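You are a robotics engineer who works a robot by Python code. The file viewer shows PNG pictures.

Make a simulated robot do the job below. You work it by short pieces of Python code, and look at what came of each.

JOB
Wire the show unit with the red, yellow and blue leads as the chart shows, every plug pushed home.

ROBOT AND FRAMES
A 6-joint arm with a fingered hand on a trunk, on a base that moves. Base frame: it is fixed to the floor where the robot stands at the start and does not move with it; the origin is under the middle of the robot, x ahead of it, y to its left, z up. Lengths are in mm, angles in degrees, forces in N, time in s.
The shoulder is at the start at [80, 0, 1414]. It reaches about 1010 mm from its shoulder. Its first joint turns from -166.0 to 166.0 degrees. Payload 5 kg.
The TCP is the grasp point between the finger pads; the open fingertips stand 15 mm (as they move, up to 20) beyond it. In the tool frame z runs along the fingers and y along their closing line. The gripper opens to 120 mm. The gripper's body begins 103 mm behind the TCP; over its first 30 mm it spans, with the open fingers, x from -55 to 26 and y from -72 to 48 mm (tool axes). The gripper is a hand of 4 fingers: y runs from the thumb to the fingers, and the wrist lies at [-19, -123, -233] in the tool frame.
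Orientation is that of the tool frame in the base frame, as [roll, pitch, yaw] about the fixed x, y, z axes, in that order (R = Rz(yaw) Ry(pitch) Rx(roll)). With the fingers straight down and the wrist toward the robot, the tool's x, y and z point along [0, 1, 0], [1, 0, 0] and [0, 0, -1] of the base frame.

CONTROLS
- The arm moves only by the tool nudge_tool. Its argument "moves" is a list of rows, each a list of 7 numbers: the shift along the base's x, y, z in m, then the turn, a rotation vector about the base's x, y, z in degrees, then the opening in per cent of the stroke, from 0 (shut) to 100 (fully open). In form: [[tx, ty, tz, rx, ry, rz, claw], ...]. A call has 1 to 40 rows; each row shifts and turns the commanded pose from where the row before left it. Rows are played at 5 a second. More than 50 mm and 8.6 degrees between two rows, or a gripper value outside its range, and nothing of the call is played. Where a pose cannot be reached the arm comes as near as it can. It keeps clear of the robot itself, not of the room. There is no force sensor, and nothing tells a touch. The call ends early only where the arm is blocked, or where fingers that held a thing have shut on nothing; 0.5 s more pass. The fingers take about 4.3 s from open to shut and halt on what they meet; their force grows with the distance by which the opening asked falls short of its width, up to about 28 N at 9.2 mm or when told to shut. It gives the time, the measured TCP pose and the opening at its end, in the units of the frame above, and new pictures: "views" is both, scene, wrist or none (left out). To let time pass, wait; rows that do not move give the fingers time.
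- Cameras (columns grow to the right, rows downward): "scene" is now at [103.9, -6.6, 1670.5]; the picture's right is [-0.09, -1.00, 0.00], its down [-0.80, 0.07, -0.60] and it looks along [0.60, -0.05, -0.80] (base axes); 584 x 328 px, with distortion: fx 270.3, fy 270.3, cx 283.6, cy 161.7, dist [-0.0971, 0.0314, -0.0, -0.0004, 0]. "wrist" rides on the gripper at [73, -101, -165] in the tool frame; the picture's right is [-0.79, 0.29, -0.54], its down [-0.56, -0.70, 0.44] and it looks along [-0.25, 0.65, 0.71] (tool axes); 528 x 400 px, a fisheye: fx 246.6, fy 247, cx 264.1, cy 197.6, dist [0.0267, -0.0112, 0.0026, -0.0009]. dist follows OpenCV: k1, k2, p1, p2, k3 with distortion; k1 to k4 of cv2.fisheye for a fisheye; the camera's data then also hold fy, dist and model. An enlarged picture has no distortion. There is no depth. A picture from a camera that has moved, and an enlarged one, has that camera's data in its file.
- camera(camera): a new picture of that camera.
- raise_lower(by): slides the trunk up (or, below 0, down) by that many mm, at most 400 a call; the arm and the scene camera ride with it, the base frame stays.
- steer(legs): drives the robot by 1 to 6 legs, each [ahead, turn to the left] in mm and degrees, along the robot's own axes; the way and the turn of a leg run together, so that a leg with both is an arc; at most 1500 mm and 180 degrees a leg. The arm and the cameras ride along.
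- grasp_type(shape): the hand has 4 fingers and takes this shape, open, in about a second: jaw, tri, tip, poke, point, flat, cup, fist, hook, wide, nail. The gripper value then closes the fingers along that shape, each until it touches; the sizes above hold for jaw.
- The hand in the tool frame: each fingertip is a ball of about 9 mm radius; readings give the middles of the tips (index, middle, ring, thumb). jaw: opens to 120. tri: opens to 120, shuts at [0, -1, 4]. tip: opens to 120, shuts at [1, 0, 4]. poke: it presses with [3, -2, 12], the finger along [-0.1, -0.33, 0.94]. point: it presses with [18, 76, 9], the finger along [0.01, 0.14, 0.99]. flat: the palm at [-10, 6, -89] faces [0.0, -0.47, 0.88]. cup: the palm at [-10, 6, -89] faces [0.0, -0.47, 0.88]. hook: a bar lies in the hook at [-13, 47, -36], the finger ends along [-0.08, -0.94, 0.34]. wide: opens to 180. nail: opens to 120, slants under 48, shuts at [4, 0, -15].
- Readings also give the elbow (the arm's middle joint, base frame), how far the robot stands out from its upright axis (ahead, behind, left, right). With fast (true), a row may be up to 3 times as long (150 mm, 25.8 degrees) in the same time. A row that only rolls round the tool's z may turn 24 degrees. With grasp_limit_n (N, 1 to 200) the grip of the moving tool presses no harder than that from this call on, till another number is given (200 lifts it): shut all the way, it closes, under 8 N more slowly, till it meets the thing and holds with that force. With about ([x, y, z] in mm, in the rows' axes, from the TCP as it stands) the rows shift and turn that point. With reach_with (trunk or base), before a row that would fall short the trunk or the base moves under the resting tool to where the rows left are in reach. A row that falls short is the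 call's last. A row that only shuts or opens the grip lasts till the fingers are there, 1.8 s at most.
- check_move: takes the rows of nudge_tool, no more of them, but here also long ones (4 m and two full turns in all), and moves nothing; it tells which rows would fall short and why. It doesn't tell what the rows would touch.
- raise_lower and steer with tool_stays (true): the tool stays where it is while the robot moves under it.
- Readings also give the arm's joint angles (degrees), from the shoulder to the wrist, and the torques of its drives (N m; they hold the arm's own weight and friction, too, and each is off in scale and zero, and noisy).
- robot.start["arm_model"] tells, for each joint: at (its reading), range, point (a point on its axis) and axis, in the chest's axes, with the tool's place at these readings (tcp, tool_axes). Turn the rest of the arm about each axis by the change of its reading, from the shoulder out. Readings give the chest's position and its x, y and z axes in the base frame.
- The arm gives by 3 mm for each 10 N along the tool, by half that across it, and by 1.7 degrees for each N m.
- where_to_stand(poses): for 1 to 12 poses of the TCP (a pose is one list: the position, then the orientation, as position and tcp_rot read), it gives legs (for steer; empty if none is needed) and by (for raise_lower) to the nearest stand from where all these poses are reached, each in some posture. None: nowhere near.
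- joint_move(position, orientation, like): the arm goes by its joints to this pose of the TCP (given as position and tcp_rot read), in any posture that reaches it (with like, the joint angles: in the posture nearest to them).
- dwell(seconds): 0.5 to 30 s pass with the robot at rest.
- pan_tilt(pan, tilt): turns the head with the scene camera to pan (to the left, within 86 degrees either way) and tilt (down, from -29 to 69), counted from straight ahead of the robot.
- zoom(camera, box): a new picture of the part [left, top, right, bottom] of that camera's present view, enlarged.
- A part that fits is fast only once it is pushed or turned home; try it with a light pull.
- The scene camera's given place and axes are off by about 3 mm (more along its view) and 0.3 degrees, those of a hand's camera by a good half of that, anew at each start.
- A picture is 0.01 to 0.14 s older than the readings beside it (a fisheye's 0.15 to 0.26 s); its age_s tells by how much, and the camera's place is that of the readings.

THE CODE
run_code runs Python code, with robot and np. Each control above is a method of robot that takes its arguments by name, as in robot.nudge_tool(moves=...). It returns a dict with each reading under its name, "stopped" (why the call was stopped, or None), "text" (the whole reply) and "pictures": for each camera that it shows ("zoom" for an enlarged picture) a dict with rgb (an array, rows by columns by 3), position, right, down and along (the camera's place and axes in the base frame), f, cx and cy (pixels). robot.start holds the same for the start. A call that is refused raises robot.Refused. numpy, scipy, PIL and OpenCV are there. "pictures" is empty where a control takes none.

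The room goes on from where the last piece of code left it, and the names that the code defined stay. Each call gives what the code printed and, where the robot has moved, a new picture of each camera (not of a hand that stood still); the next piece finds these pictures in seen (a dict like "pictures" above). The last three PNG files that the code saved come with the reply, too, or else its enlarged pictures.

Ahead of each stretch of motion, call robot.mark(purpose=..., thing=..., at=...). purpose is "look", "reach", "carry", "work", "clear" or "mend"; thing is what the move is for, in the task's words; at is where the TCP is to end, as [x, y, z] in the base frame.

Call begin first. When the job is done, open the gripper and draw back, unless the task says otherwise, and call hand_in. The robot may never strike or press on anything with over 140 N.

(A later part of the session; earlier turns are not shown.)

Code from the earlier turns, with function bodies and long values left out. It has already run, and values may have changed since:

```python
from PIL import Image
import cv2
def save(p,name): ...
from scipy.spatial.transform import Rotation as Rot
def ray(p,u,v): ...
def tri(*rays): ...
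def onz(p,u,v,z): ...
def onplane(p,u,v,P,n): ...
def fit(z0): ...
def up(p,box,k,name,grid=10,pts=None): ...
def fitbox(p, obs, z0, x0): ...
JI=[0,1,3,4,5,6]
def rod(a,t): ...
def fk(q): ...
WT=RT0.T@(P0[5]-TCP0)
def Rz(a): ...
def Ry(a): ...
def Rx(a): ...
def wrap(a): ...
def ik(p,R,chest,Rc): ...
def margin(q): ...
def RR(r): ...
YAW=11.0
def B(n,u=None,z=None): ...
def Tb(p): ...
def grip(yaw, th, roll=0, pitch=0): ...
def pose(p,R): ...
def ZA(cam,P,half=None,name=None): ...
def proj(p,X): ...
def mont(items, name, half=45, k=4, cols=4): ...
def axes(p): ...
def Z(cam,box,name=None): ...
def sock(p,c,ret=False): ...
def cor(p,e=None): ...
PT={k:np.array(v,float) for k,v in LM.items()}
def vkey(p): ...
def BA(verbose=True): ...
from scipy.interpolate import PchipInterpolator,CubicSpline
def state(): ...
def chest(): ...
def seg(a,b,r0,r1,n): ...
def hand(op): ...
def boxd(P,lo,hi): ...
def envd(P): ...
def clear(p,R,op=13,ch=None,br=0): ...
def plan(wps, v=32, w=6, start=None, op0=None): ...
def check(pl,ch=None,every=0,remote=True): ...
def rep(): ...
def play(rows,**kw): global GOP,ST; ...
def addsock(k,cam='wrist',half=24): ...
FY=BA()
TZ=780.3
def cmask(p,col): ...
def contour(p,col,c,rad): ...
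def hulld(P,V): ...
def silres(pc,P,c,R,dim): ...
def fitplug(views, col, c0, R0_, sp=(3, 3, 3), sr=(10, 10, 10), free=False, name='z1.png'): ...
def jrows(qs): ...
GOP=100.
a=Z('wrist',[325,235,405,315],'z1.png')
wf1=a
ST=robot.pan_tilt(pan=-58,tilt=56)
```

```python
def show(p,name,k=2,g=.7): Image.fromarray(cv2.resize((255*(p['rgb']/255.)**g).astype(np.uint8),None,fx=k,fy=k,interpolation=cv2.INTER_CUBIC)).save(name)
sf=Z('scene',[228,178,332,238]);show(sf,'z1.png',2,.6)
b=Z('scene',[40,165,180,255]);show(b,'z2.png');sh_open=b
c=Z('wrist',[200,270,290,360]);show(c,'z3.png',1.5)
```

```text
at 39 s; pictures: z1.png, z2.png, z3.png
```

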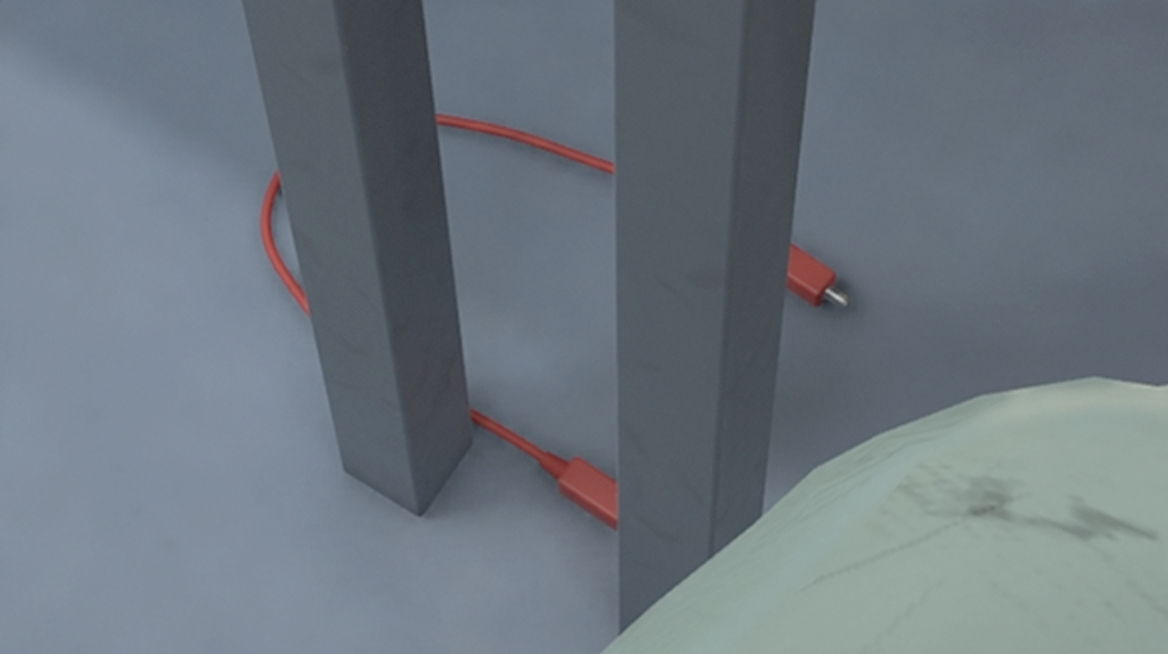

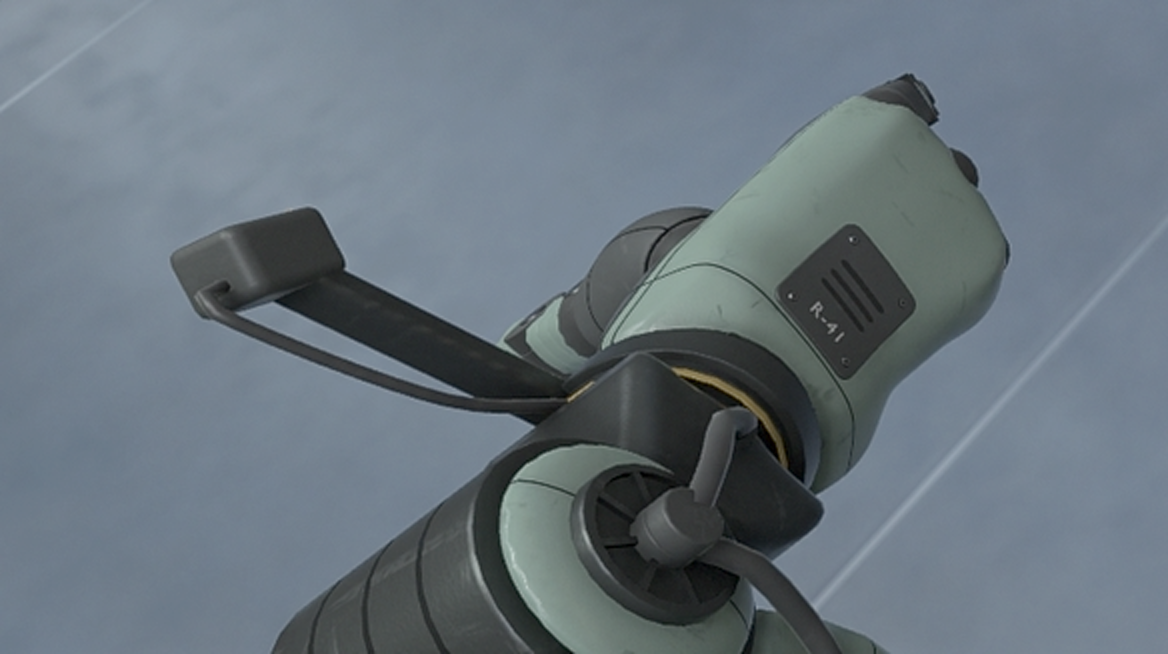

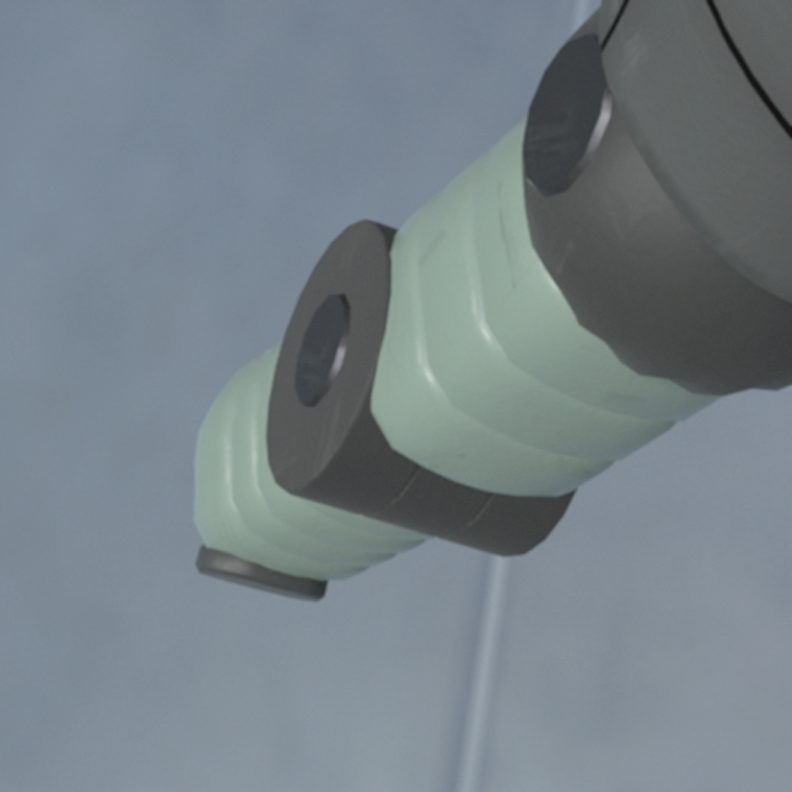

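```python
for q,z in [((343,468),0),((420,516),0),((473,445),0),((847,302),6),((828,291),6),((790,265),6),((612,168),2),((520,137),2),((440,120),2),((278,175),2),((266,220),2),((306,310),2),((565,470),6)]: print(q,Tb(onz(cor(sf),q[0]/2,q[1]/2,z)))
for q in [(616,20),(620,600),(745,20),(712,530)]: print(q,Tb(onplane(cor(sf),q[0]/2,q[1]/2,B(678.5,0,0),B(1,0,0))))
for q in [(813,20),(764,500)]: print(q,Tb(onplane(cor(sf),q[0]/2,q[1]/2,B(713,0,0),B(1,0,0))))
p,R=state();print(proj(cor(sh_open),[p+R@np.array([73,-101,-165.]),p+R@(np.array([73,-101,-165.])-30*np.array([-.25,.65,.71]))])*2,2*sh_open['f']/((p+R@np.array([73,-101,-165.])-sh_open['position'])@sh_open['along']))
Image.new('RGB',(8,8)).save('z1.png')
```

```text
(343, 468) [676.59 430.07   0.  ]
(420, 516) [675.98 395.61   0.  ]
(473, 445) [708.99 393.96   0.  ]
(847, 302) [828.77 302.29   6.  ]
(828, 291) [829.01 310.66   6.  ]
(790, 265) [830.94 328.33   6.  ]
(612, 168) [832.74 409.2    2.  ]
(520, 137) [825.56 447.35   2.  ]
(440, 120) [815.52 478.5    2.  ]
(278, 175) [762.29 519.33   2.  ]
(266, 220) [743.92 512.09   2.  ]
(306, 310) [720.84 477.2    2.  ]
(565, 470) [716.49 358.33   6.  ]
(616, 20) [678.5  311.49 430.81]
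(620, 600) [678.5  311.52  29.25]
(745, 20) [678.5  277.74 460.91]
(712, 530) [678.5  277.53 144.8 ]
(813, 20) [713.   276.71 411.14]
(764, 500) [713.   276.32  95.  ]
[[308.21 249.38]
 [196.59 280.25]] 4.187051858040428
at 39 s; pictures: z1.png
```

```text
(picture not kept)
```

```python
_hand=hand
DZ=-19.
def hand(op):
    h=_hand(op);h['cam']=[(76.8,-110.8,-175.7,23)]+seg((68,-108,-176),(10,-88,-180),10,10,5)
    if DZ:
        hh=op/2+10
        h['tips']=[(3,hh,4+DZ,9),(3,-hh,4+DZ,10)]
        h['index']=seg((3,hh+14,DZ-6),(6,hh*.5+45,-45),10,11,4)+seg((6,hh*.5+45,-45),(12,38,-80),11,15,4)
        h['thumb']=seg((3,-hh-16,DZ-10),(3,-hh*.6-38,-58),12,16,4)+seg((3,-hh*.6-38,-58),(3,-45,-105),16,26,4)
    return h
def envd(P):
    o=PT['cBL'];ex=PT['cBR']-o;W=np.linalg.norm(ex);ex=ex/W;ey=PT['cTL']-o;H=np.linalg.norm(ey);ey=ey/H;ez=np.cross(ex,ey)
    C=(P-o)@np.array([ex,ey,ez]).T;U=(P-PT['IN'])@Rz(FY);T=Tb(P)
    return {'chart':boxd(C,(0,0,-3),(W,H,0)),'unit':boxd(U,(0,-552,-200),(240,42,185)),'table':boxd(T,(620,-780,690),(1200,335,TZ)),'blue':boxd(T,(620,360,690),(1200,1500,860)),'wall':T[:,1]+800,
      'legs':np.minimum(boxd(T,(677,276,0),(714,311,750)),boxd(T,(677,395,0),(714,431,750))),'floor':T[:,2]}
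print(Tb(chest()[0]))
out=[]
for d in (-20,-10,0,10,20):
  for th in (-40,-30,0,10,20,28,35):
    for ro in (0,5,10,15):
        R_=grip(87-d,th,ro);p_=B(831,325,11)-R_@np.array([3,0,-15.])
        q,c=clear(p_,R_,24)
        if q is not None and c['legs'][0]>5: print(d,th,ro,q[JI].round(),c['legs'],c['floor'])
```

```text
[324.43  63.77 768.2 ]
-20 10 10 [ 76.  15.  56.  14. -45.  -8.] (6.8, 'arm') (-1.8, 'tips')
-20 10 15 [ 76.  18.  53.  13. -50.  -6.] (5.4, 'arm') (-3.7, 'tips')
-20 20 10 [ 81.  17.  51.  29. -46. -17.] (15.0, 'cam') (-1.8, 'tips')
-20 20 15 [ 81.  20.  48.  26. -49. -13.] (32.0, 'cam') (-3.7, 'tips')
-20 28 5 [ 85.  17.  47.  45. -43. -31.] (6.2, 'cam') (-2.0, 'curl')
-20 28 10 [ 84.  19.  45.  40. -46. -25.] (22.0, 'cam') (-5.1, 'curl')
-20 28 15 [ 84.  22.  42.  36. -49. -20.] (38.4, 'cam') (-8.2, 'curl')
-20 35 5 [ 87.  20.  38.  57. -45. -39.] (13.4, 'cam') (-7.1, 'curl')
-20 35 10 [ 87.  22.  36.  51. -47. -33.] (28.0, 'cam') (-10.2, 'curl')
-20 35 15 [ 86.  25.  33.  47. -49. -27.] (44.0, 'cam') (-13.2, 'curl')
-10 20 10 [ 79.  13.  56.  22. -42.  -1.] (18.3, 'wrist') (-1.8, 'tips')
-10 20 15 [ 79.  16.  53.  20. -47.   1.] (26.7, 'arm') (-3.7, 'tips')
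-10 28 10 [ 83.  14.  52.  35. -42. -10.] (17.4, 'cam') (-5.1, 'curl')
-10 28 15 [ 83.  17.  49.  32. -46.  -6.] (34.4, 'cam') (-8.2, 'curl')
-10 35 10 [ 85.  16.  47.  47. -42. -19.] (19.5, 'cam') (-10.2, 'curl')
-10 35 15 [ 85.  18.  44.  43. -45. -13.] (36.3, 'cam') (-13.2, 'curl')
0 20 15 [ 77.  14.  57.  14. -45.  16.] (9.5, 'wrist') (-3.7, 'tips')
0 28 10 [ 80.  11.  57.  27. -37.   6.] (15.9, 'cam') (-5.1, 'curl')
0 28 15 [ 81.  13.  55.  26. -42.   9.] (27.2, 'wrist') (-8.2, 'curl')
0 35 10 [ 83.  11.  53.  40. -36.  -4.] (13.5, 'cam') (-10.2, 'curl')
0 35 15 [ 83.  13.  52.  37. -40.   1.] (30.4, 'cam') (-13.2, 'curl')
10 28 15 [ 78.  10.  59.  17. -39.  26.] (5.1, 'wrist') (-8.2, 'curl')
10 35 10 [ 80.   8.  58.  29. -30.  16.] (10.0, 'cam') (-10.2, 'curl')
10 35 15 [ 81.  10.  57.  29. -35.  18.] (22.1, 'wrist') (-13.2, 'curl')
at 39 s; pictures: none, as the robot has not moved
```

```python
p,R=state();W=p+R@WT;cam=np.array(seen['scene']['position'])
best=[]
q0=np.array(ST['joint angles'])
for q5 in range(-80,41,10):
  for q6 in range(-100,-20,10):
    for q7 in range(40,161,10):
        q=q0.copy();q[4:]=q5,q6,q7;a,b,_=fk(q);ch,Rc=chest();a=ch+Rc@a;b=Rc@b
        d=b.T@(cam-a);d/=np.linalg.norm(d)
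        if Tb(a)[0]<480 and abs(d[1])<.15: best.append((round(d[0],2),q5,q6,q7,Tb(a).round(),d))
best.sort(key=lambda x:-x[0])
for x in best[:12]: print(x)
```

```text
(np.float64(0.92), -80, -40, 160, array([454., 590., 770.]), array([ 0.92, -0.03, -0.38]))
(np.float64(0.92), -80, -30, 160, array([413., 596., 789.]), array([ 0.92,  0.01, -0.38]))
(np.float64(0.92), -70, -30, 160, array([409., 608., 780.]), array([ 0.92, -0.15, -0.35]))
(np.float64(0.9), -70, -30, 150, array([406., 614., 775.]), array([ 0.9 , -0.01, -0.45]))
(np.float64(0.88), -70, -40, 150, array([446., 614., 751.]), array([ 0.88, -0.05, -0.47]))
(np.float64(0.87), -80, -40, 150, array([452., 596., 765.]), array([ 0.87,  0.1 , -0.48]))
(np.float64(0.87), -80, -30, 150, array([411., 603., 784.]), array([ 0.87,  0.14, -0.47]))
(np.float64(0.86), -60, -30, 140, array([396., 631., 761.]), array([ 0.86, -0.04, -0.5 ]))
(np.float64(0.84), -70, -30, 140, array([405., 620., 770.]), array([ 0.84,  0.11, -0.53]))
(np.float64(0.84), -60, -40, 140, array([432., 635., 733.]), array([ 0.84, -0.08, -0.54]))
(np.float64(0.83), -70, -40, 140, array([444., 619., 745.]), array([ 0.83,  0.07, -0.56]))
(np.float64(0.83), -50, -30, 130, array([382., 645., 748.]), array([ 0.83, -0.06, -0.55]))
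at 39 s; pictures: none, as the robot has not moved
```

```python
def jplan(qs,ops,ch=None,q0=None,v=32,w=6.5):
    ch=ch or chest();q0=np.array(ST['joint angles'] if q0 is None else q0,float)
    Qs=np.array([q0]+[np.insert(np.array(q,float),2,0) if len(q)==6 else q for q in qs])
    def F(q):
        a,b,_=fk(q);return ch[0]+ch[1]@a,Rot.from_matrix(ch[1]@b).as_matrix()
    t=np.r_[0,np.cumsum(np.abs(np.diff(Qs,axis=0)).max(1))];f=PchipInterpolator(t,Qs)
    tt=np.linspace(0,t[-1],150);X=[F(q) for q in f(tt)]
    L=np.r_[0,np.cumsum([np.hypot(np.linalg.norm(X[i+1][0]-X[i][0])/v,np.degrees(Rot.from_matrix(X[i+1][1]@X[i][1].T).magnitude())/w) for i in range(149)])]
    n=int(np.ceil(L[-1]+2));sp=np.minimum(1,np.minimum(np.arange(1,n+1),np.arange(n,0,-1))/3.);s=np.interp(np.cumsum(sp)/sp.sum()*L[-1],L,tt)
    Y=[F(q) for q in f(s)];O=np.interp(s,t,[GOP]+list(ops));rows=[];pp,Rp_=X[0]
    for (a,b),o in zip(Y,O):
        rows.append([*((a-pp)/1000),*Rot.from_matrix(b@Rp_.T).as_rotvec(degrees=True),o]);pp,Rp_=a,b
    return dict(rows=np.array(rows),P=np.array([y[0] for y in Y]),R=np.array([y[1] for y in Y]),O=O)
ch0=chest()
for back in (0,60,100,130):
    ch=(ch0[0]-back*ch0[1][:,0],ch0[1])
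    R_=grip(102,20,10);p_=B(831,325,11)-R_@np.array([3,0,-15.]);print(back,clear(p_,R_,24,ch))
    pl=jplan([(10,-13,135,-20,-110,40),(50,-13,135,-10,-110,10),(100,-13,130,0,-100,0),(103,0,90,15,-60,-5)],[60,25,22,22],ch);check(pl,ch)
print(robot.check_move(moves=jplan([(10,-13,135,-20,-110,40),(50,-13,135,-10,-110,10),(100,-13,130,0,-100,0),(103,0,90,15,-60,-5)],[60,25,22,22],v=45,w=9)['rows'].tolist())['text'])
```

```text
0 (array([ 80.03,  14.95,   0.  ,  53.96,  25.37, -43.88,  -9.27]), {'chart': (442.8, 'arm'), 'unit': (522.2, 'wrist'), 'table': (281.5, 'arm'), 'blue': (332.8, 'arm'), 'wall': (905.9, 'arm'), 'legs': (16.0, 'cam'), 'floor': (-1.8, 'tips')})
39 rows; joint margin 5.0 {'chart': (289.0, 'wrist', 29), 'unit': (423.3, 'wrist', 27), 'table': (138.2, 'wrist', 24), 'blue': (159.3, 'wrist', 21), 'wall': (800.7, 'wrist', 38), 'legs': (15.9, 'palm', 23), 'floor': (91.8, 'tips', 38)}
60 (array([ 72.64,  17.68,   0.  ,  49.86,  21.7 , -39.87,  -0.67]), {'chart': (419.6, 'arm'), 'unit': (522.2, 'wrist'), 'table': (269.6, 'arm'), 'blue': (342.5, 'arm'), 'wall': (868.9, 'arm'), 'legs': (16.0, 'cam'), 'floor': (-1.8, 'tips')})
39 rows; joint margin 5.0 {'chart': (274.6, 'wrist', 28), 'unit': (423.6, 'wrist', 27), 'table': (138.4, 'wrist', 24), 'blue': (182.2, 'wrist', 20), 'wall': (740.7, 'wrist', 38), 'legs': (42.7, 'palm', 22), 'floor': (91.8, 'tips', 38)}
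100 (array([ 68.02,  20.48,   0.  ,  45.45,  19.21, -36.88,   4.84]), {'chart': (401.3, 'arm'), 'unit': (522.2, 'wrist'), 'table': (257.0, 'arm'), 'blue': (345.1, 'arm'), 'wall': (847.8, 'arm'), 'legs': (16.0, 'cam'), 'floor': (-1.8, 'tips')})
39 rows; joint margin 5.0 {'chart': (269.1, 'wrist', 27), 'unit': (423.9, 'wrist', 27), 'table': (138.6, 'wrist', 24), 'blue': (201.2, 'wrist', 19), 'wall': (700.7, 'wrist', 38), 'legs': (64.1, 'palm', 21), 'floor': (91.8, 'tips', 38)}
130 (array([ 64.73,  23.26,   0.  ,  40.89,  17.42, -34.25,   8.74]), {'chart': (384.9, 'arm'), 'unit': (522.2, 'wrist'), 'table': (244.0, 'arm'), 'blue': (343.7, 'arm'), 'wall': (834.4, 'arm'), 'legs': (16.0, 'cam'), 'floor': (-1.8, 'tips')})
39 rows; joint margin 5.0 {'chart': (265.9, 'wrist', 27), 'unit': (424.0, 'wrist', 27), 'table': (138.8, 'wrist', 24), 'blue': (217.9, 'wrist', 19), 'wall': (670.7, 'wrist', 38), 'legs': (81.2, 'palm', 20), 'floor': (91.8, 'tips', 38)}
would fall short: row 18, 19, 20, 21, 22, 23, 24, 25, 26, 27, 28 (row 18: the arm would meet the robot's body; short by 24.0 mm and 4.0 degrees; another posture of the arm reaches the last pose; with reach_with the robot looks for a place from which the rows are in reach)
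fingertips at the last pose, as now bent (base frame): [[835.0, 263.0, 79.0], [769.0, 235.0, 141.0], [766.0, 211.0, 146.0], [698.0, 255.0, 94.0]]
at 39 s; pictures: scene, wrist
```

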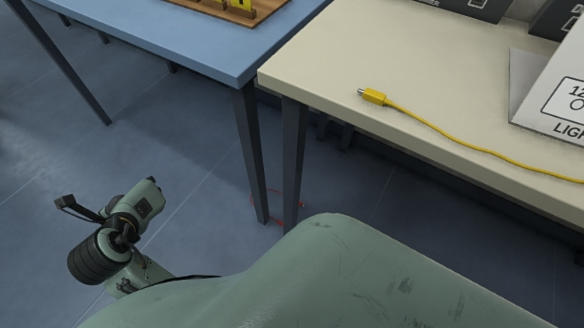

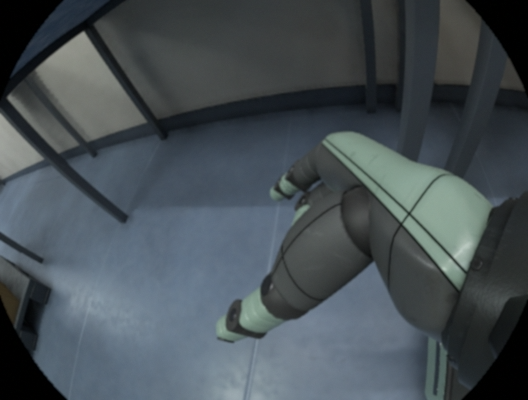

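```python
ch=(ch0[0]-120*ch0[1][:,0],ch0[1])
for q2,q4 in ((-9,134),(-6,136),(-3,138)):
    qs=[(25,q2,q4,-22,-110,60),(60,q2,q4,-10,-111,25),(90,q2,q4-5,0,-103,8),(92,3,90,10,-60,0)]
    pl=jplan(qs,[60,25,22,22],ch);check(pl,ch);print(Tb(pl['P'][-1]))
    print(robot.check_move(moves=pl['rows'].tolist())['text'])
```

```text
31 rows; joint margin 4.0 {'chart': (250.3, 'wrist', 20), 'unit': (400.7, 'wrist', 20), 'table': (120.8, 'wrist', 18), 'blue': (188.7, 'wrist', 14), 'wall': (740.8, 'arm', 11), 'legs': (41.3, 'index', 14), 'floor': (113.7, 'tips', 30)}
[833.72  59.2  109.  ]
would fall short: row 22, 23, 24, 25, 26, 27, 28, 29, 30, 31 (row 22: the arm would meet the robot's body; short by 21.0 mm and 1.0 degrees; another posture of the arm reaches the last pose; with reach_with the robot looks for a place from which the rows are in reach)
fingertips at the last pose, as now bent (base frame): [[853.0, 348.0, 103.0], [789.0, 315.0, 164.0], [788.0, 291.0, 169.0], [718.0, 324.0, 113.0]]
30 rows; joint margin 4.0 {'chart': (224.3, 'wrist', 20), 'unit': (380.0, 'wrist', 20), 'table': (95.1, 'wrist', 17), 'blue': (167.1, 'wrist', 12), 'wall': (751.3, 'wrist', 29), 'legs': (16.3, 'index', 13), 'floor': (113.7, 'tips', 29)}
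[833.72  59.2  109.  ]
every row is in reach
fingertips at the last pose, as now bent (base frame): [[854.0, 348.0, 102.0], [789.0, 315.0, 163.0], [788.0, 291.0, 168.0], [718.0, 324.0, 112.0]]
30 rows; joint margin 4.0 {'chart': (199.7, 'wrist', 20), 'unit': (359.1, 'wrist', 22), 'table': (70.4, 'wrist', 17), 'blue': (149.1, 'wrist', 11), 'wall': (751.3, 'wrist', 29), 'legs': (-7.0, 'index', 12), 'floor': (113.7, 'tips', 29)}
[833.72  59.2  109.  ]
every row is in reach
fingertips at the last pose, as now bent (base frame): [[854.0, 348.0, 102.0], [789.0, 315.0, 163.0], [788.0, 291.0, 168.0], [718.0, 324.0, 112.0]]
at 39 s; pictures: scene, wrist
```

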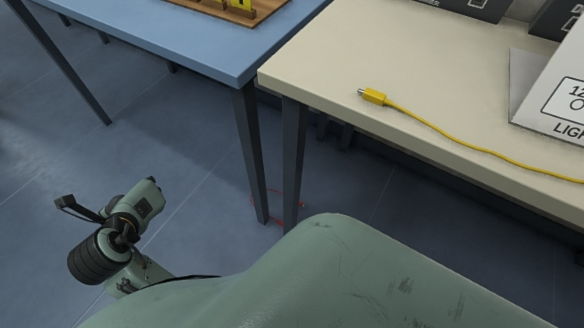

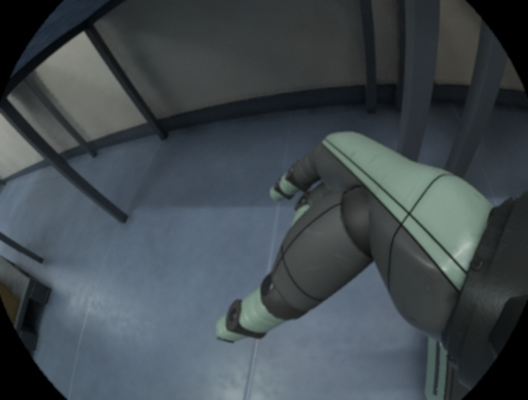

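```python
robot.mark(purpose='mend',thing='red lead on the floor',at=B(850,150,90).tolist())
ST=robot.steer(legs=[[-140,0]]);rep();print(Tb(chest()[0]))
GA=grip(100,20,10)
qe=clear(B(850,150,90),GA)[0]
qs=[(25,-8,133,-22,-110,60),(58,-8,133,-10,-111,25),(86,-3,126,0,-100,8),(88,5,92,10,-60,0),qe]
pl=jplan(qs,[55,25,20,20,20],v=28,w=6);check(pl)
if 'every row' in robot.check_move(moves=pl['rows'][:40].tolist())['text'] and min(clear(p,R,o*1.2)[1]['legs'][0] for p,R,o in zip(pl['P'],pl['R'],pl['O']))>30:
    play(pl)
    p,R=state();a=ZA('wrist',p,60);show(a,'z1.png')
```

```text
t 40.7 TCP(table) [431.52 468.47 441.5 ] rot [-162.7, -47.2, 82.8] open 113.9 stopped None
 tips [1.8, 68.6, 1.7] [0.2, -68.8, 2.4] q [-1.3, 0.9, 0.0, 140.4, -33.1, -99.0, 99.2] tau [0.28, 7.54, 0.79, 5.83, -0.57, 1.6, 0.02]
[321.43 -77.45 770.1 ]
39 rows; joint margin 4.0 {'chart': (228.1, 'wrist', 24), 'unit': (358.7, 'wrist', 26), 'table': (115.4, 'wrist', 21), 'blue': (193.9, 'wrist', 15), 'wall': (726.1, 'arm', 12), 'legs': (47.0, 'index', 15), 'floor': (92.0, 'tips', 38)}
every row is in reach
fingertips at the last pose, as now bent (base frame): [[868.0, 336.0, 74.0], [821.0, 284.0, 137.0], [825.0, 260.0, 139.0], [742.0, 286.0, 98.0]]
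t 49.0 TCP(table) [849.72 149.92  87.5 ] rot [-169.5, -19.5, 107.4] open 23.5 stopped None
 tips [2.9, 20.3, -14.3] [3.4, -21.8, -15.6] q [84.6, 12.4, 0.0, 73.9, 21.1, -60.7, -3.4] tau [0.1, 11.64, 0.6, 7.56, 0.57, 0.99, 0.16]
at 49 s; pictures: scene, wrist, z1.png
```

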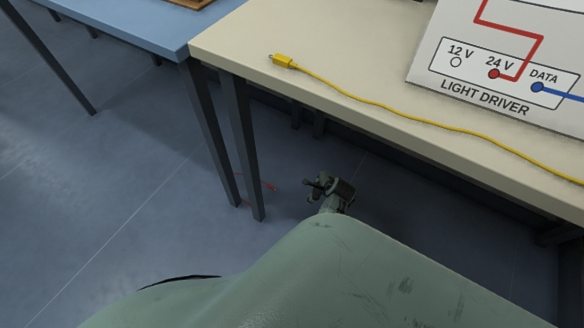

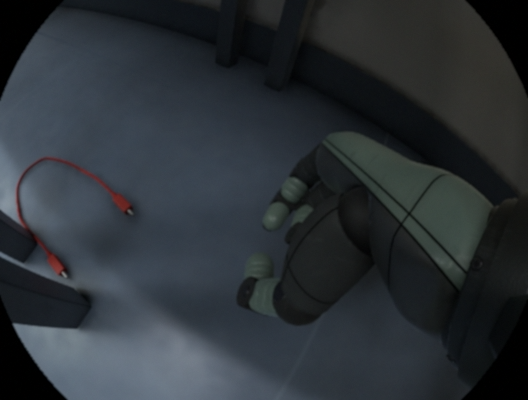

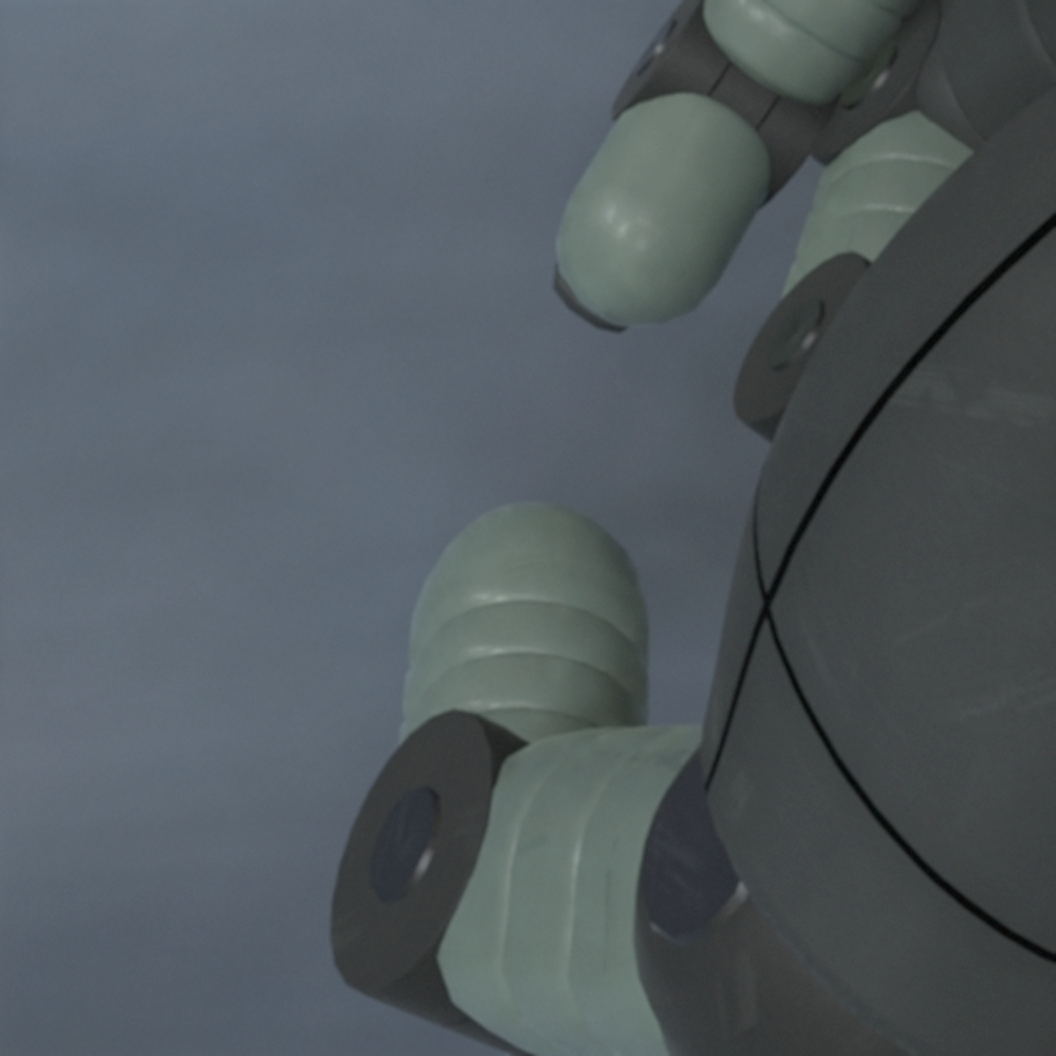

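```python
p,R=state();pc=cor(a)
def tl(P): return R.T@(P-p)
for nm,q,x in [('midDIP',(792,345),-2.5),('idxDIP',(660,52),14),('thIP',(405,845),12),('nailL',(556,285),8),('nailR',(622,330),-2),('midPIP',(872,72),-4)]:
    print(nm,tl(onplane(pc,q[0]/2,q[1]/2,p+R[:,0]*x,R[:,0])))
w=dict(seen['wrist'],cam='wrist',F=axes(seen['wrist']))
print(Tb(onz(cor(w),77,328,0)),Tb(onz(cor(w),91,302,0)),Tb(onz(cor(w),121,202,6)))
b=ZA('wrist',B(831,325,6),30);show(b,'z1.png',1.5);wfp=b
c=ZA('scene',p+np.array([0,0,80]),40);show(c,'z2.png',2,.5)
d=Z('wrist',[245,140,345,240]);show(d,'z3.png',1.5,.55)
```

```text
midDIP [ -2.5    6.11 -35.06]
idxDIP [ 14.    38.91 -22.17]
thIP [ 12.   -45.76 -23.6 ]
nailL [ 8.   20.93 -2.94]
nailR [-2.   22.59 -0.54]
midPIP [ -4.    42.79 -33.96]
[676.87 277.14   0.  ] [713.91 280.82   0.  ] [832.08 329.58   6.  ]
at 49 s; pictures: z1.png, z2.png, z3.png
```

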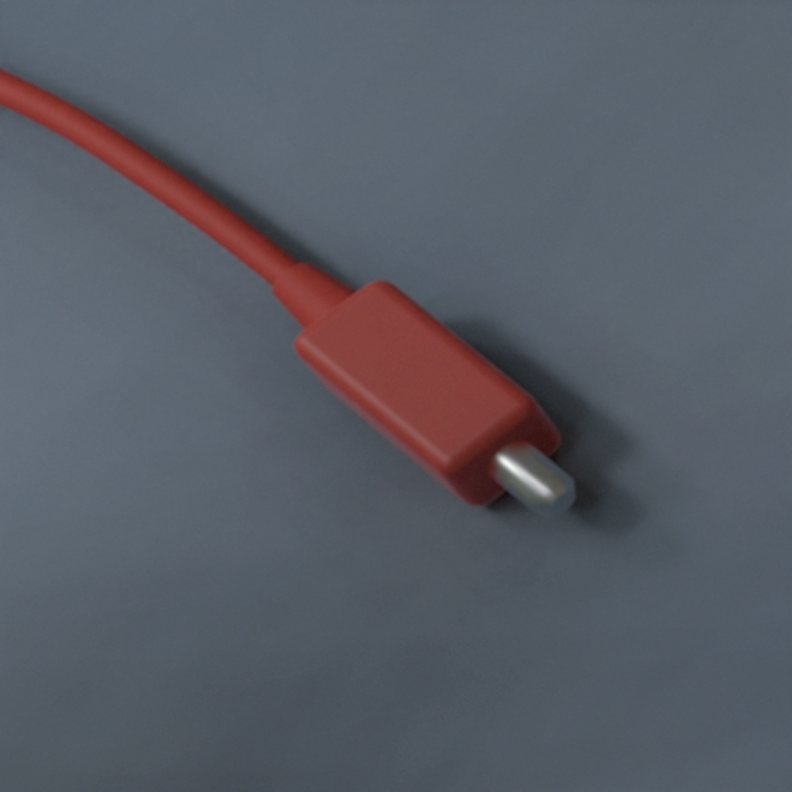

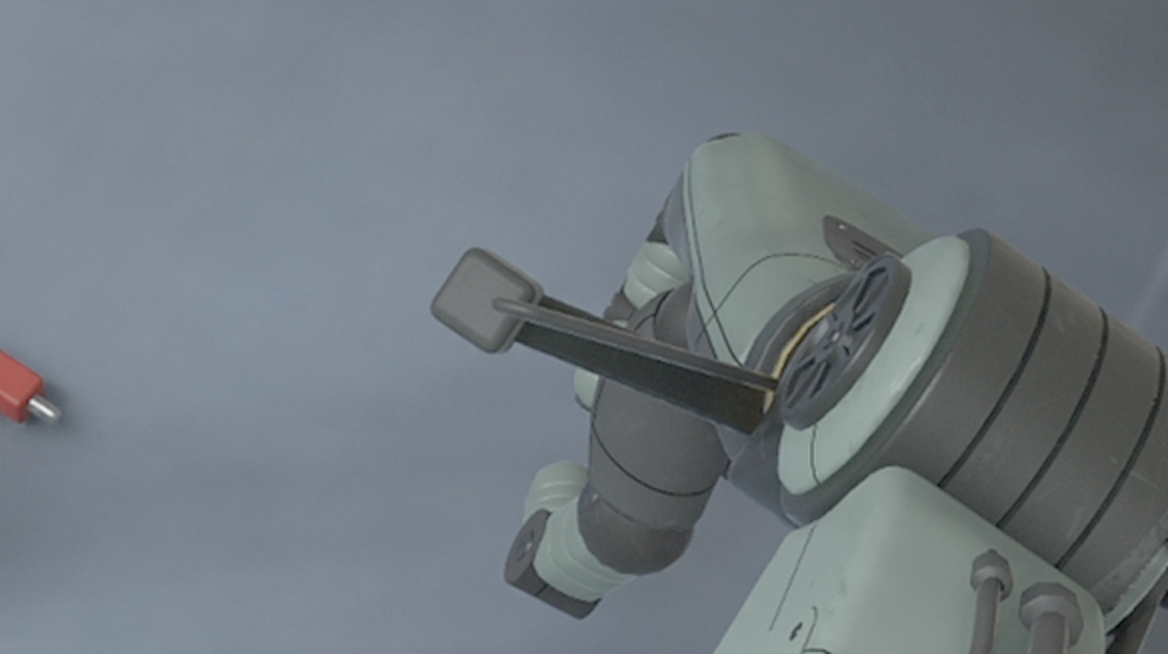

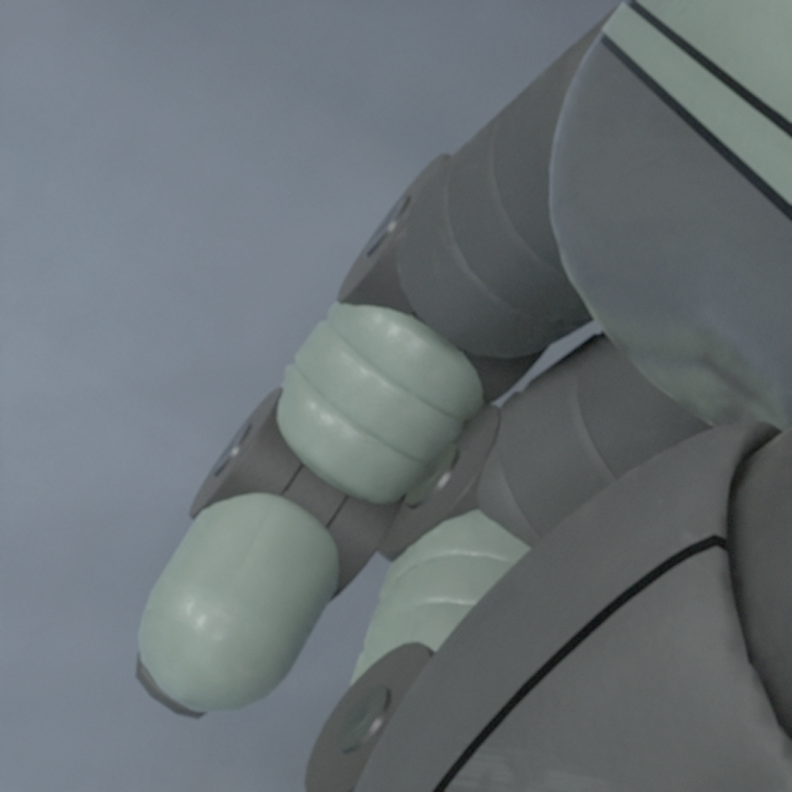

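```python
def hand(op):
    h=_hand(op);h['cam']=[(75.5,-107.5,-172,17)]+seg((68,-108,-176),(10,-88,-180),9,10,5)
    h['curl']=[(-14,39,-33,13),(-35,36,-40,13),(-11,-4,-56,10),(-33,-9,-64,10),(-13,6,-35,12),(-34,4,-43,12),(-42,36,-80,16),(-14,38,-80,15)]
    if DZ:
        hh=op/2+9.5
        h['tips']=[(3,hh,4+DZ,11),(3,-hh,4+DZ,12)]
        h['index']=seg((4,hh+18,-22),(7,hh*.5+47,-45),12,13,4)+seg((7,hh*.5+47,-45),(12,38,-80),13,15,4)
        h['thumb']=seg((0,-hh-24,-24),(0,-hh*.6-38,-58),14,16,4)+seg((0,-hh*.6-38,-58),(0,-45,-105),16,26,4)
    return h
c,Rp,_=fitplug([(wfp,(563/1.5,498/1.5))],'r',B(831,327,6),Rz(YAW-93),sp=(5,5,.5),sr=(2,2,10))
for d in (0,5,10,15):
  for th in (24,27):
    for ro in (2,4,6,8):
        R_=grip(87+d,th,ro);p_=c+[0,0,6]-R_@np.array([3,0,-15.])
        q,cl=clear(p_,R_,24)
        print(d,th,ro,None if q is None else q[JI].round(),cl['legs'],cl['floor'])
```

```text
d [ 1.09  0.52  0.02  0.31 -1.29 -2.77] sd [0.34 0.09 0.49 0.55 0.63 0.18] dim [27.6  12.81 11.8   2.08  9.2 ] shift [-0.  0.] cost 17.4
centre [831.46 325.88   6.02] tip [829.15 303.01   6.54] roll,pitch,yaw [  0.35  -1.28 -95.78]
0 24 2 [ 59.  17.  46.  -6. -22.  46.] (0.6, 'wrist') (0.3, 'tips')
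0 24 4 [ 60.  18.  46.  -2. -24.  43.] (1.1, 'wrist') (-0.5, 'tips')
0 24 6 [ 60.  19.  45.   0. -26.  41.] (2.2, 'wrist') (-1.2, 'tips')
0 24 8 [ 61.  20.  45.   3. -28.  39.] (4.2, 'wrist') (-2.0, 'tips')
0 27 2 [ 60.  17.  45.   1. -19.  40.] (3.8, 'cam') (0.3, 'tips')
0 27 4 [ 61.  18.  45.   4. -22.  38.] (8.7, 'cam') (-0.5, 'tips')
0 27 6 [ 61.  18.  45.   6. -24.  36.] (11.7, 'wrist') (-1.2, 'tips')
0 27 8 [ 62.  19.  44.   8. -26.  35.] (13.3, 'wrist') (-2.0, 'tips')
5 24 2 [ 61.  18.  45.   6. -22.  29.] (4.1, 'cam') (0.3, 'tips')
5 24 4 [ 62.  19.  44.   8. -24.  28.] (9.3, 'cam') (-0.5, 'tips')
5 24 6 [ 62.  20.  44.   9. -26.  27.] (13.2, 'wrist') (-1.2, 'tips')
5 24 8 [ 62.  21.  43.  11. -28.  27.] (15.4, 'wrist') (-2.0, 'tips')
5 27 2 [ 62.  18.  44.  15. -20.  22.] (0.0, 'cam') (0.3, 'tips')
5 27 4 [ 63.  19.  43.  16. -22.  22.] (6.1, 'cam') (-0.5, 'tips')
5 27 6 [ 63.  20.  43.  17. -24.  22.] (12.3, 'cam') (-1.2, 'tips')
5 27 8 [ 63.  20.  42.  17. -26.  21.] (18.7, 'cam') (-2.0, 'tips')
10 24 2 [ 63.  19.  43.  18. -22.  14.] (0.2, 'cam') (0.3, 'tips')
10 24 4 [ 63.  20.  43.  18. -25.  14.] (6.4, 'cam') (-0.5, 'tips')
10 24 6 [ 63.  21.  42.  18. -27.  14.] (12.7, 'cam') (-1.2, 'tips')
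10 24 8 [ 64.  22.  41.  18. -29.  14.] (19.1, 'cam') (-2.0, 'tips')
10 27 2 [ 64.  19.  42.  27. -21.   6.] (0.6, 'cam') (0.3, 'tips')
10 27 4 [ 64.  20.  41.  27. -23.   7.] (6.8, 'cam') (-0.5, 'tips')
10 27 6 [ 64.  21.  40.  26. -25.   8.] (13.1, 'cam') (-1.2, 'tips')
10 27 8 [ 65.  22.  39.  26. -27.   9.] (19.5, 'cam') (-2.0, 'tips')
15 24 2 [ 64.  21.  41.  28. -24.  -1.] (0.8, 'cam') (0.3, 'tips')
15 24 4 [ 65.  22.  40.  27. -26.   1.] (6.9, 'cam') (-0.5, 'tips')
15 24 6 [ 65.  23.  39.  26. -28.   2.] (13.1, 'cam') (-1.2, 'tips')
15 24 8 [ 65.  24.  38.  26. -30.   3.] (19.4, 'cam') (-2.0, 'tips')
15 27 2 [ 66.  21.  39.  38. -23.  -9.] (2.7, 'cam') (0.3, 'tips')
15 27 4 [ 66.  22.  38.  36. -25.  -6.] (8.7, 'cam') (-0.5, 'tips')
15 27 6 [ 66.  23.  37.  34. -27.  -4.] (14.9, 'cam') (-1.2, 'tips')
15 27 8 [ 66.  24.  36.  33. -29.  -3.] (21.2, 'cam') (-2.0, 'tips')
at 49 s; pictures: z1.png
```

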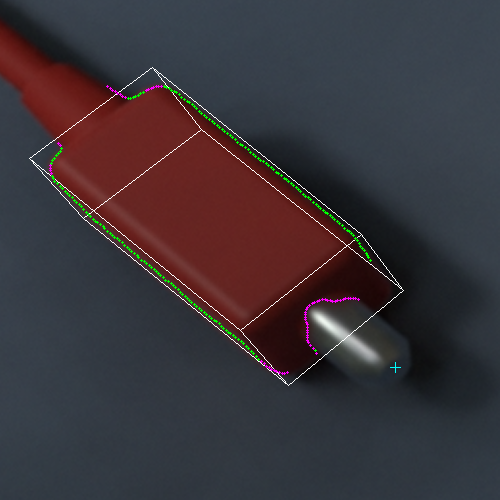

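```python
PIN=np.array([3.2,-1.0,-15.])
GF=grip(92,25,6);cf=c.copy();Rf=Rp.copy()
pg=cf+Rf[:,0]*2;pg[2]=13.5;pg=pg-GF@PIN
pl=plan([(pg+B(18,-45,45),GF,20),(pg+[0,0,20],GF,20)],v=22);check(pl)
robot.mark(purpose='mend',thing='red lead on the floor',at=pg.tolist())
play(pl)
p,R=state();a=ZA('wrist',p,50);show(a,'z1.png',1.5)
b=ZA('scene',B(730,270,200),45);show(b,'z2.png',2,.5)
print(Tb(pg))
```

```text
12 rows; joint margin 49.8 {'chart': (416.3, 'arm', 11), 'unit': (433.3, 'wrist', 0), 'table': (276.8, 'arm', 11), 'blue': (382.8, 'arm', 11), 'wall': (754.3, 'arm', 0), 'legs': (13.8, 'cam', 11), 'floor': (20.1, 'tips', 11)}
every row is in reach
fingertips at the last pose, as now bent (base frame): [[776.0, 483.0, 32.0], [762.0, 447.0, 65.0], [763.0, 423.0, 65.0], [735.0, 472.0, 37.0]]
t 51.7 TCP(table) [831.4  328.19  19.3 ] rot [-173.3, -24.8, 100.2] open 23.5 stopped None
 tips [2.9, 20.3, -14.3] [3.4, -21.8, -15.6] q [62.6, 16.9, 0.0, 52.5, 10.1, -31.5, 27.2] tau [-0.27, 12.75, 0.19, 6.68, 0.17, 1.39, 0.14]
[830.57 327.31  -1.47]
at 52 s; pictures: scene, wrist, z1.png, z2.png
```

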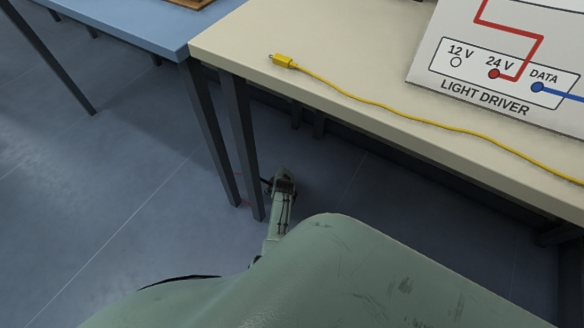

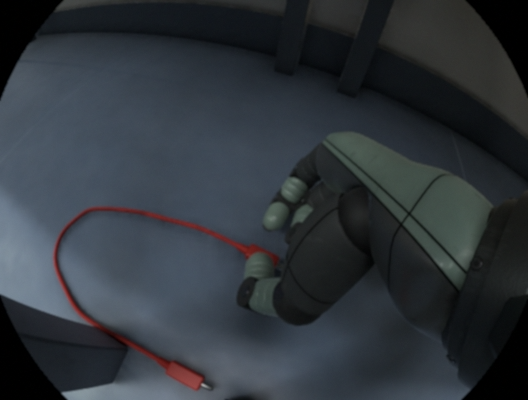

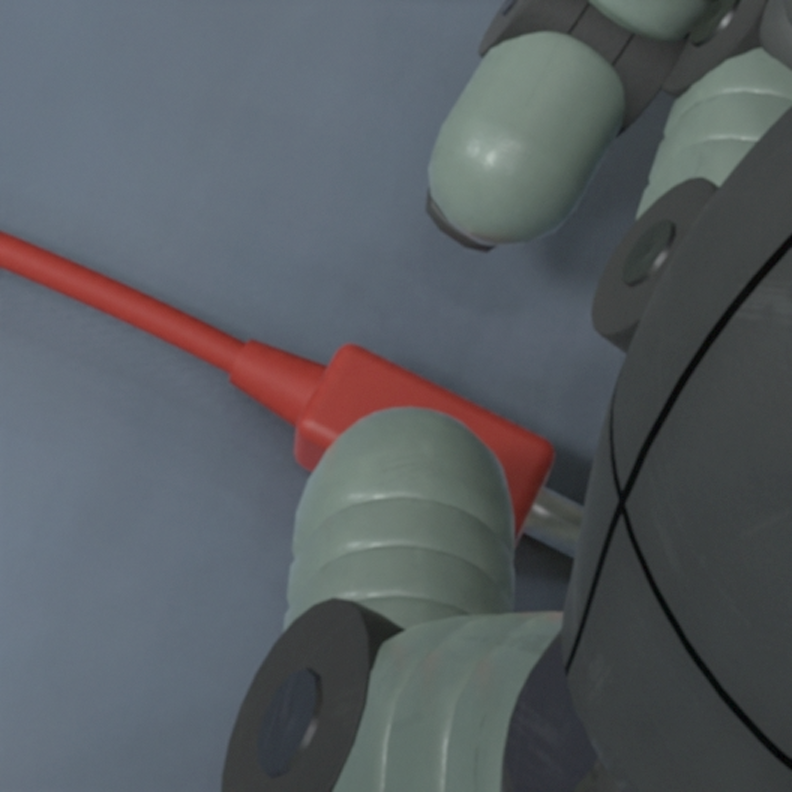

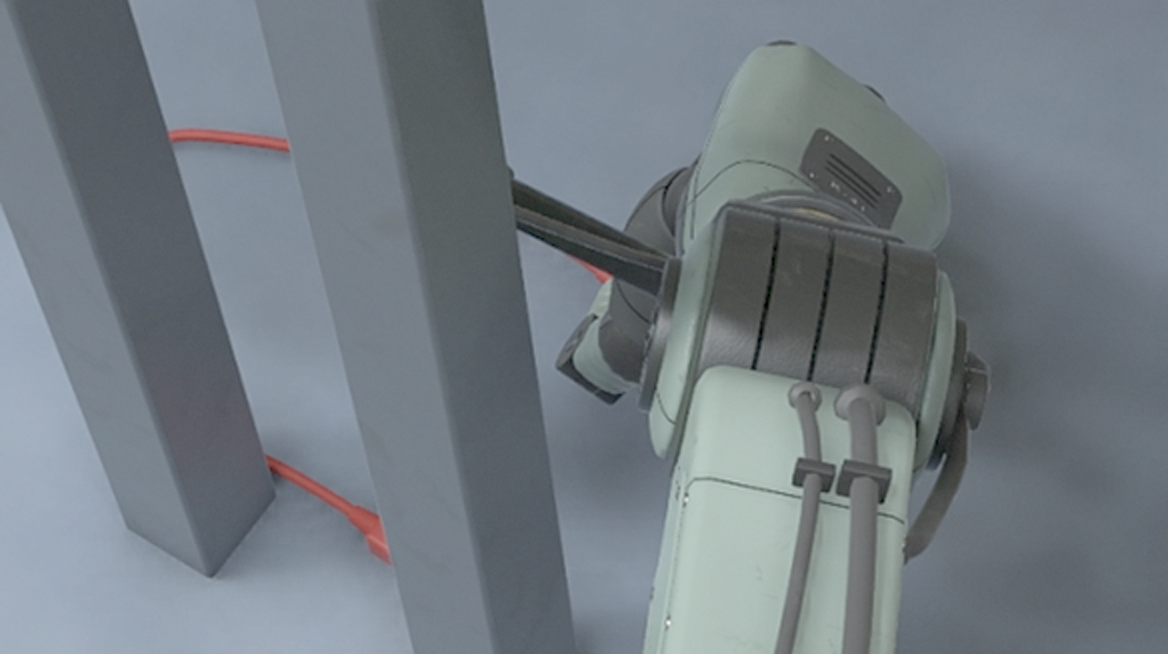

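```python
c,Rp,_=fitplug([(a,None),(wfp,(563/1.5,498/1.5))],'r',cf,Rf,sp=(5,5,3),sr=(2,2,10),name='z2.png')
def tips():
    p,R=state();return Tb(np.array(ST['fingertips'])[[0,3]]@R.T+p)
GF=grip(91,25,4.5)
pg=c+Rp[:,0]*1;pg[2]=12;pg=pg-GF@PIN
play(plan([(pg,GF,20)],v=8));print(Tb(pg),tips())
p,R=state();a=ZA('wrist',p,50);show(a,'z1.png',1.5)
```

```text
d [ 1.68 -0.88  0.15  0.24 -0.88 -0.18] sd [0.09 0.22 0.53 0.53 0.49 0.17] dim [27.6  12.81 11.8   2.08  9.2 ] shift [-0.   -0.01  0.19  1.35] cost 57.6
centre [830.41 324.3    6.2 ] tip [828.03 301.45   7.07] roll,pitch,yaw [  0.59  -2.16 -95.96]
t 53.0 TCP(table) [831.23 325.78  -3.1 ] rot [-174.9, -25.1, 100.1] open 23.5 stopped None
 tips [2.9, 20.3, -14.3] [3.4, -21.8, -15.6] q [62.3, 18.5, 0.0, 45.0, 10.5, -24.2, 27.0] tau [0.65, 13.18, 0.47, 6.58, 0.18, 1.62, 0.13]
[830.07 326.75  -2.98] [[852.68 322.79   9.39]
 [810.84 321.76  14.17]]
at 53 s; pictures: scene, wrist, z2.png, z1.png
```

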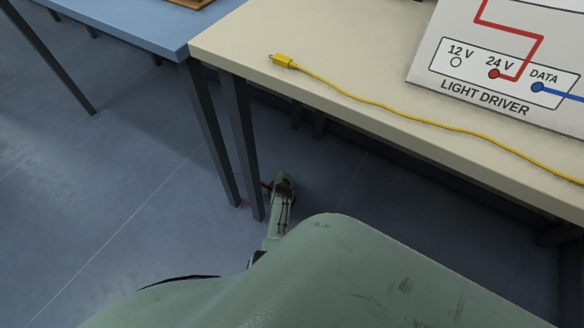

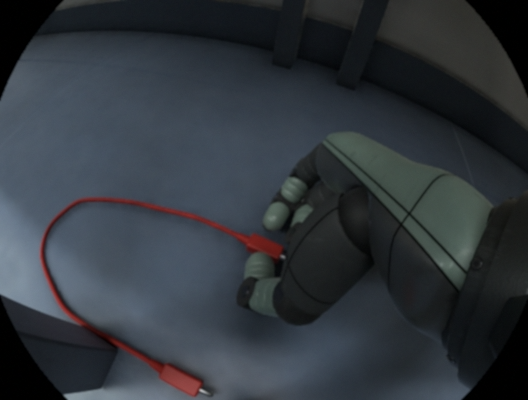

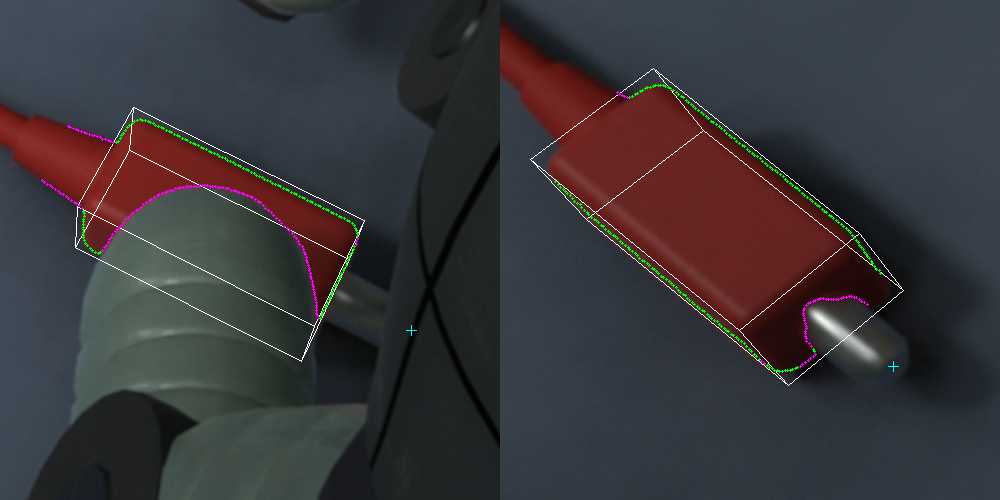

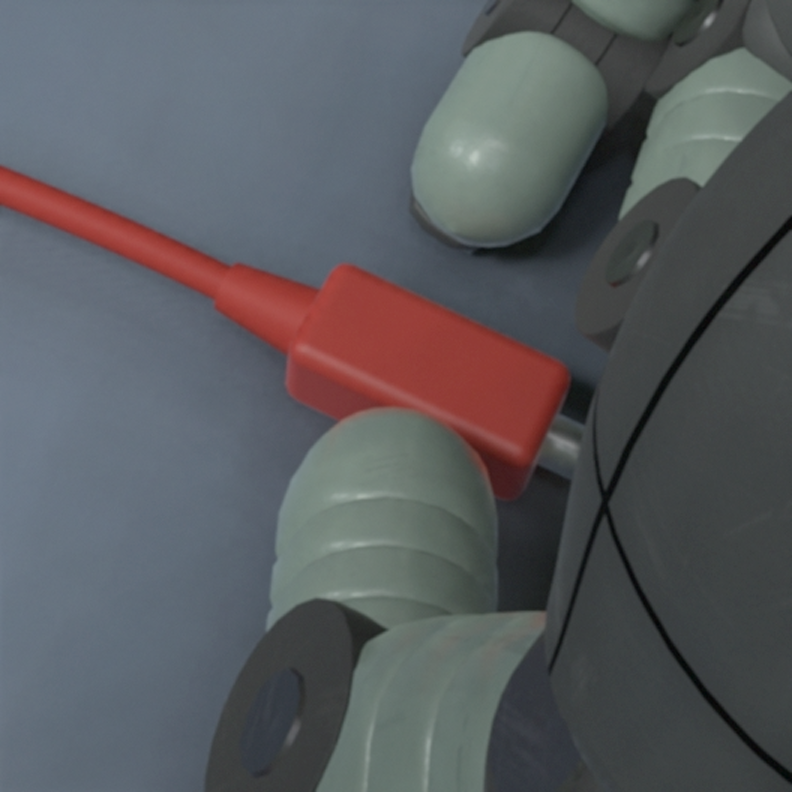

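```python
def nud(d,rv=(0,0,0),op=None,n=1,**kw):
    play([[*(B(d)/1000/n),*(B(rv)/n),GOP if op is None else op]]*n,**kw)
nud((-1.2,0.7,-2.5),(0,-1,0));print(tips())
p,R=state();a=ZA('wrist',p,50);show(a,'z1.png',1.5)
```

```text
t 53.5 TCP(table) [831.85 327.39  -4.7 ] rot [-176.4, -25.0, 100.3] open 23.7 stopped None
 tips [3.6, 21.4, -15.3] [3.4, -21.8, -15.6] q [61.7, 18.1, 0.0, 44.8, 7.9, -22.5, 29.5] tau [-0.31, 11.37, 0.25, 5.44, -0.01, 1.17, 0.05]
[[854.14 324.49   9.44]
 [811.03 323.57  12.09]]
at 53 s; pictures: scene, wrist, z1.png
```

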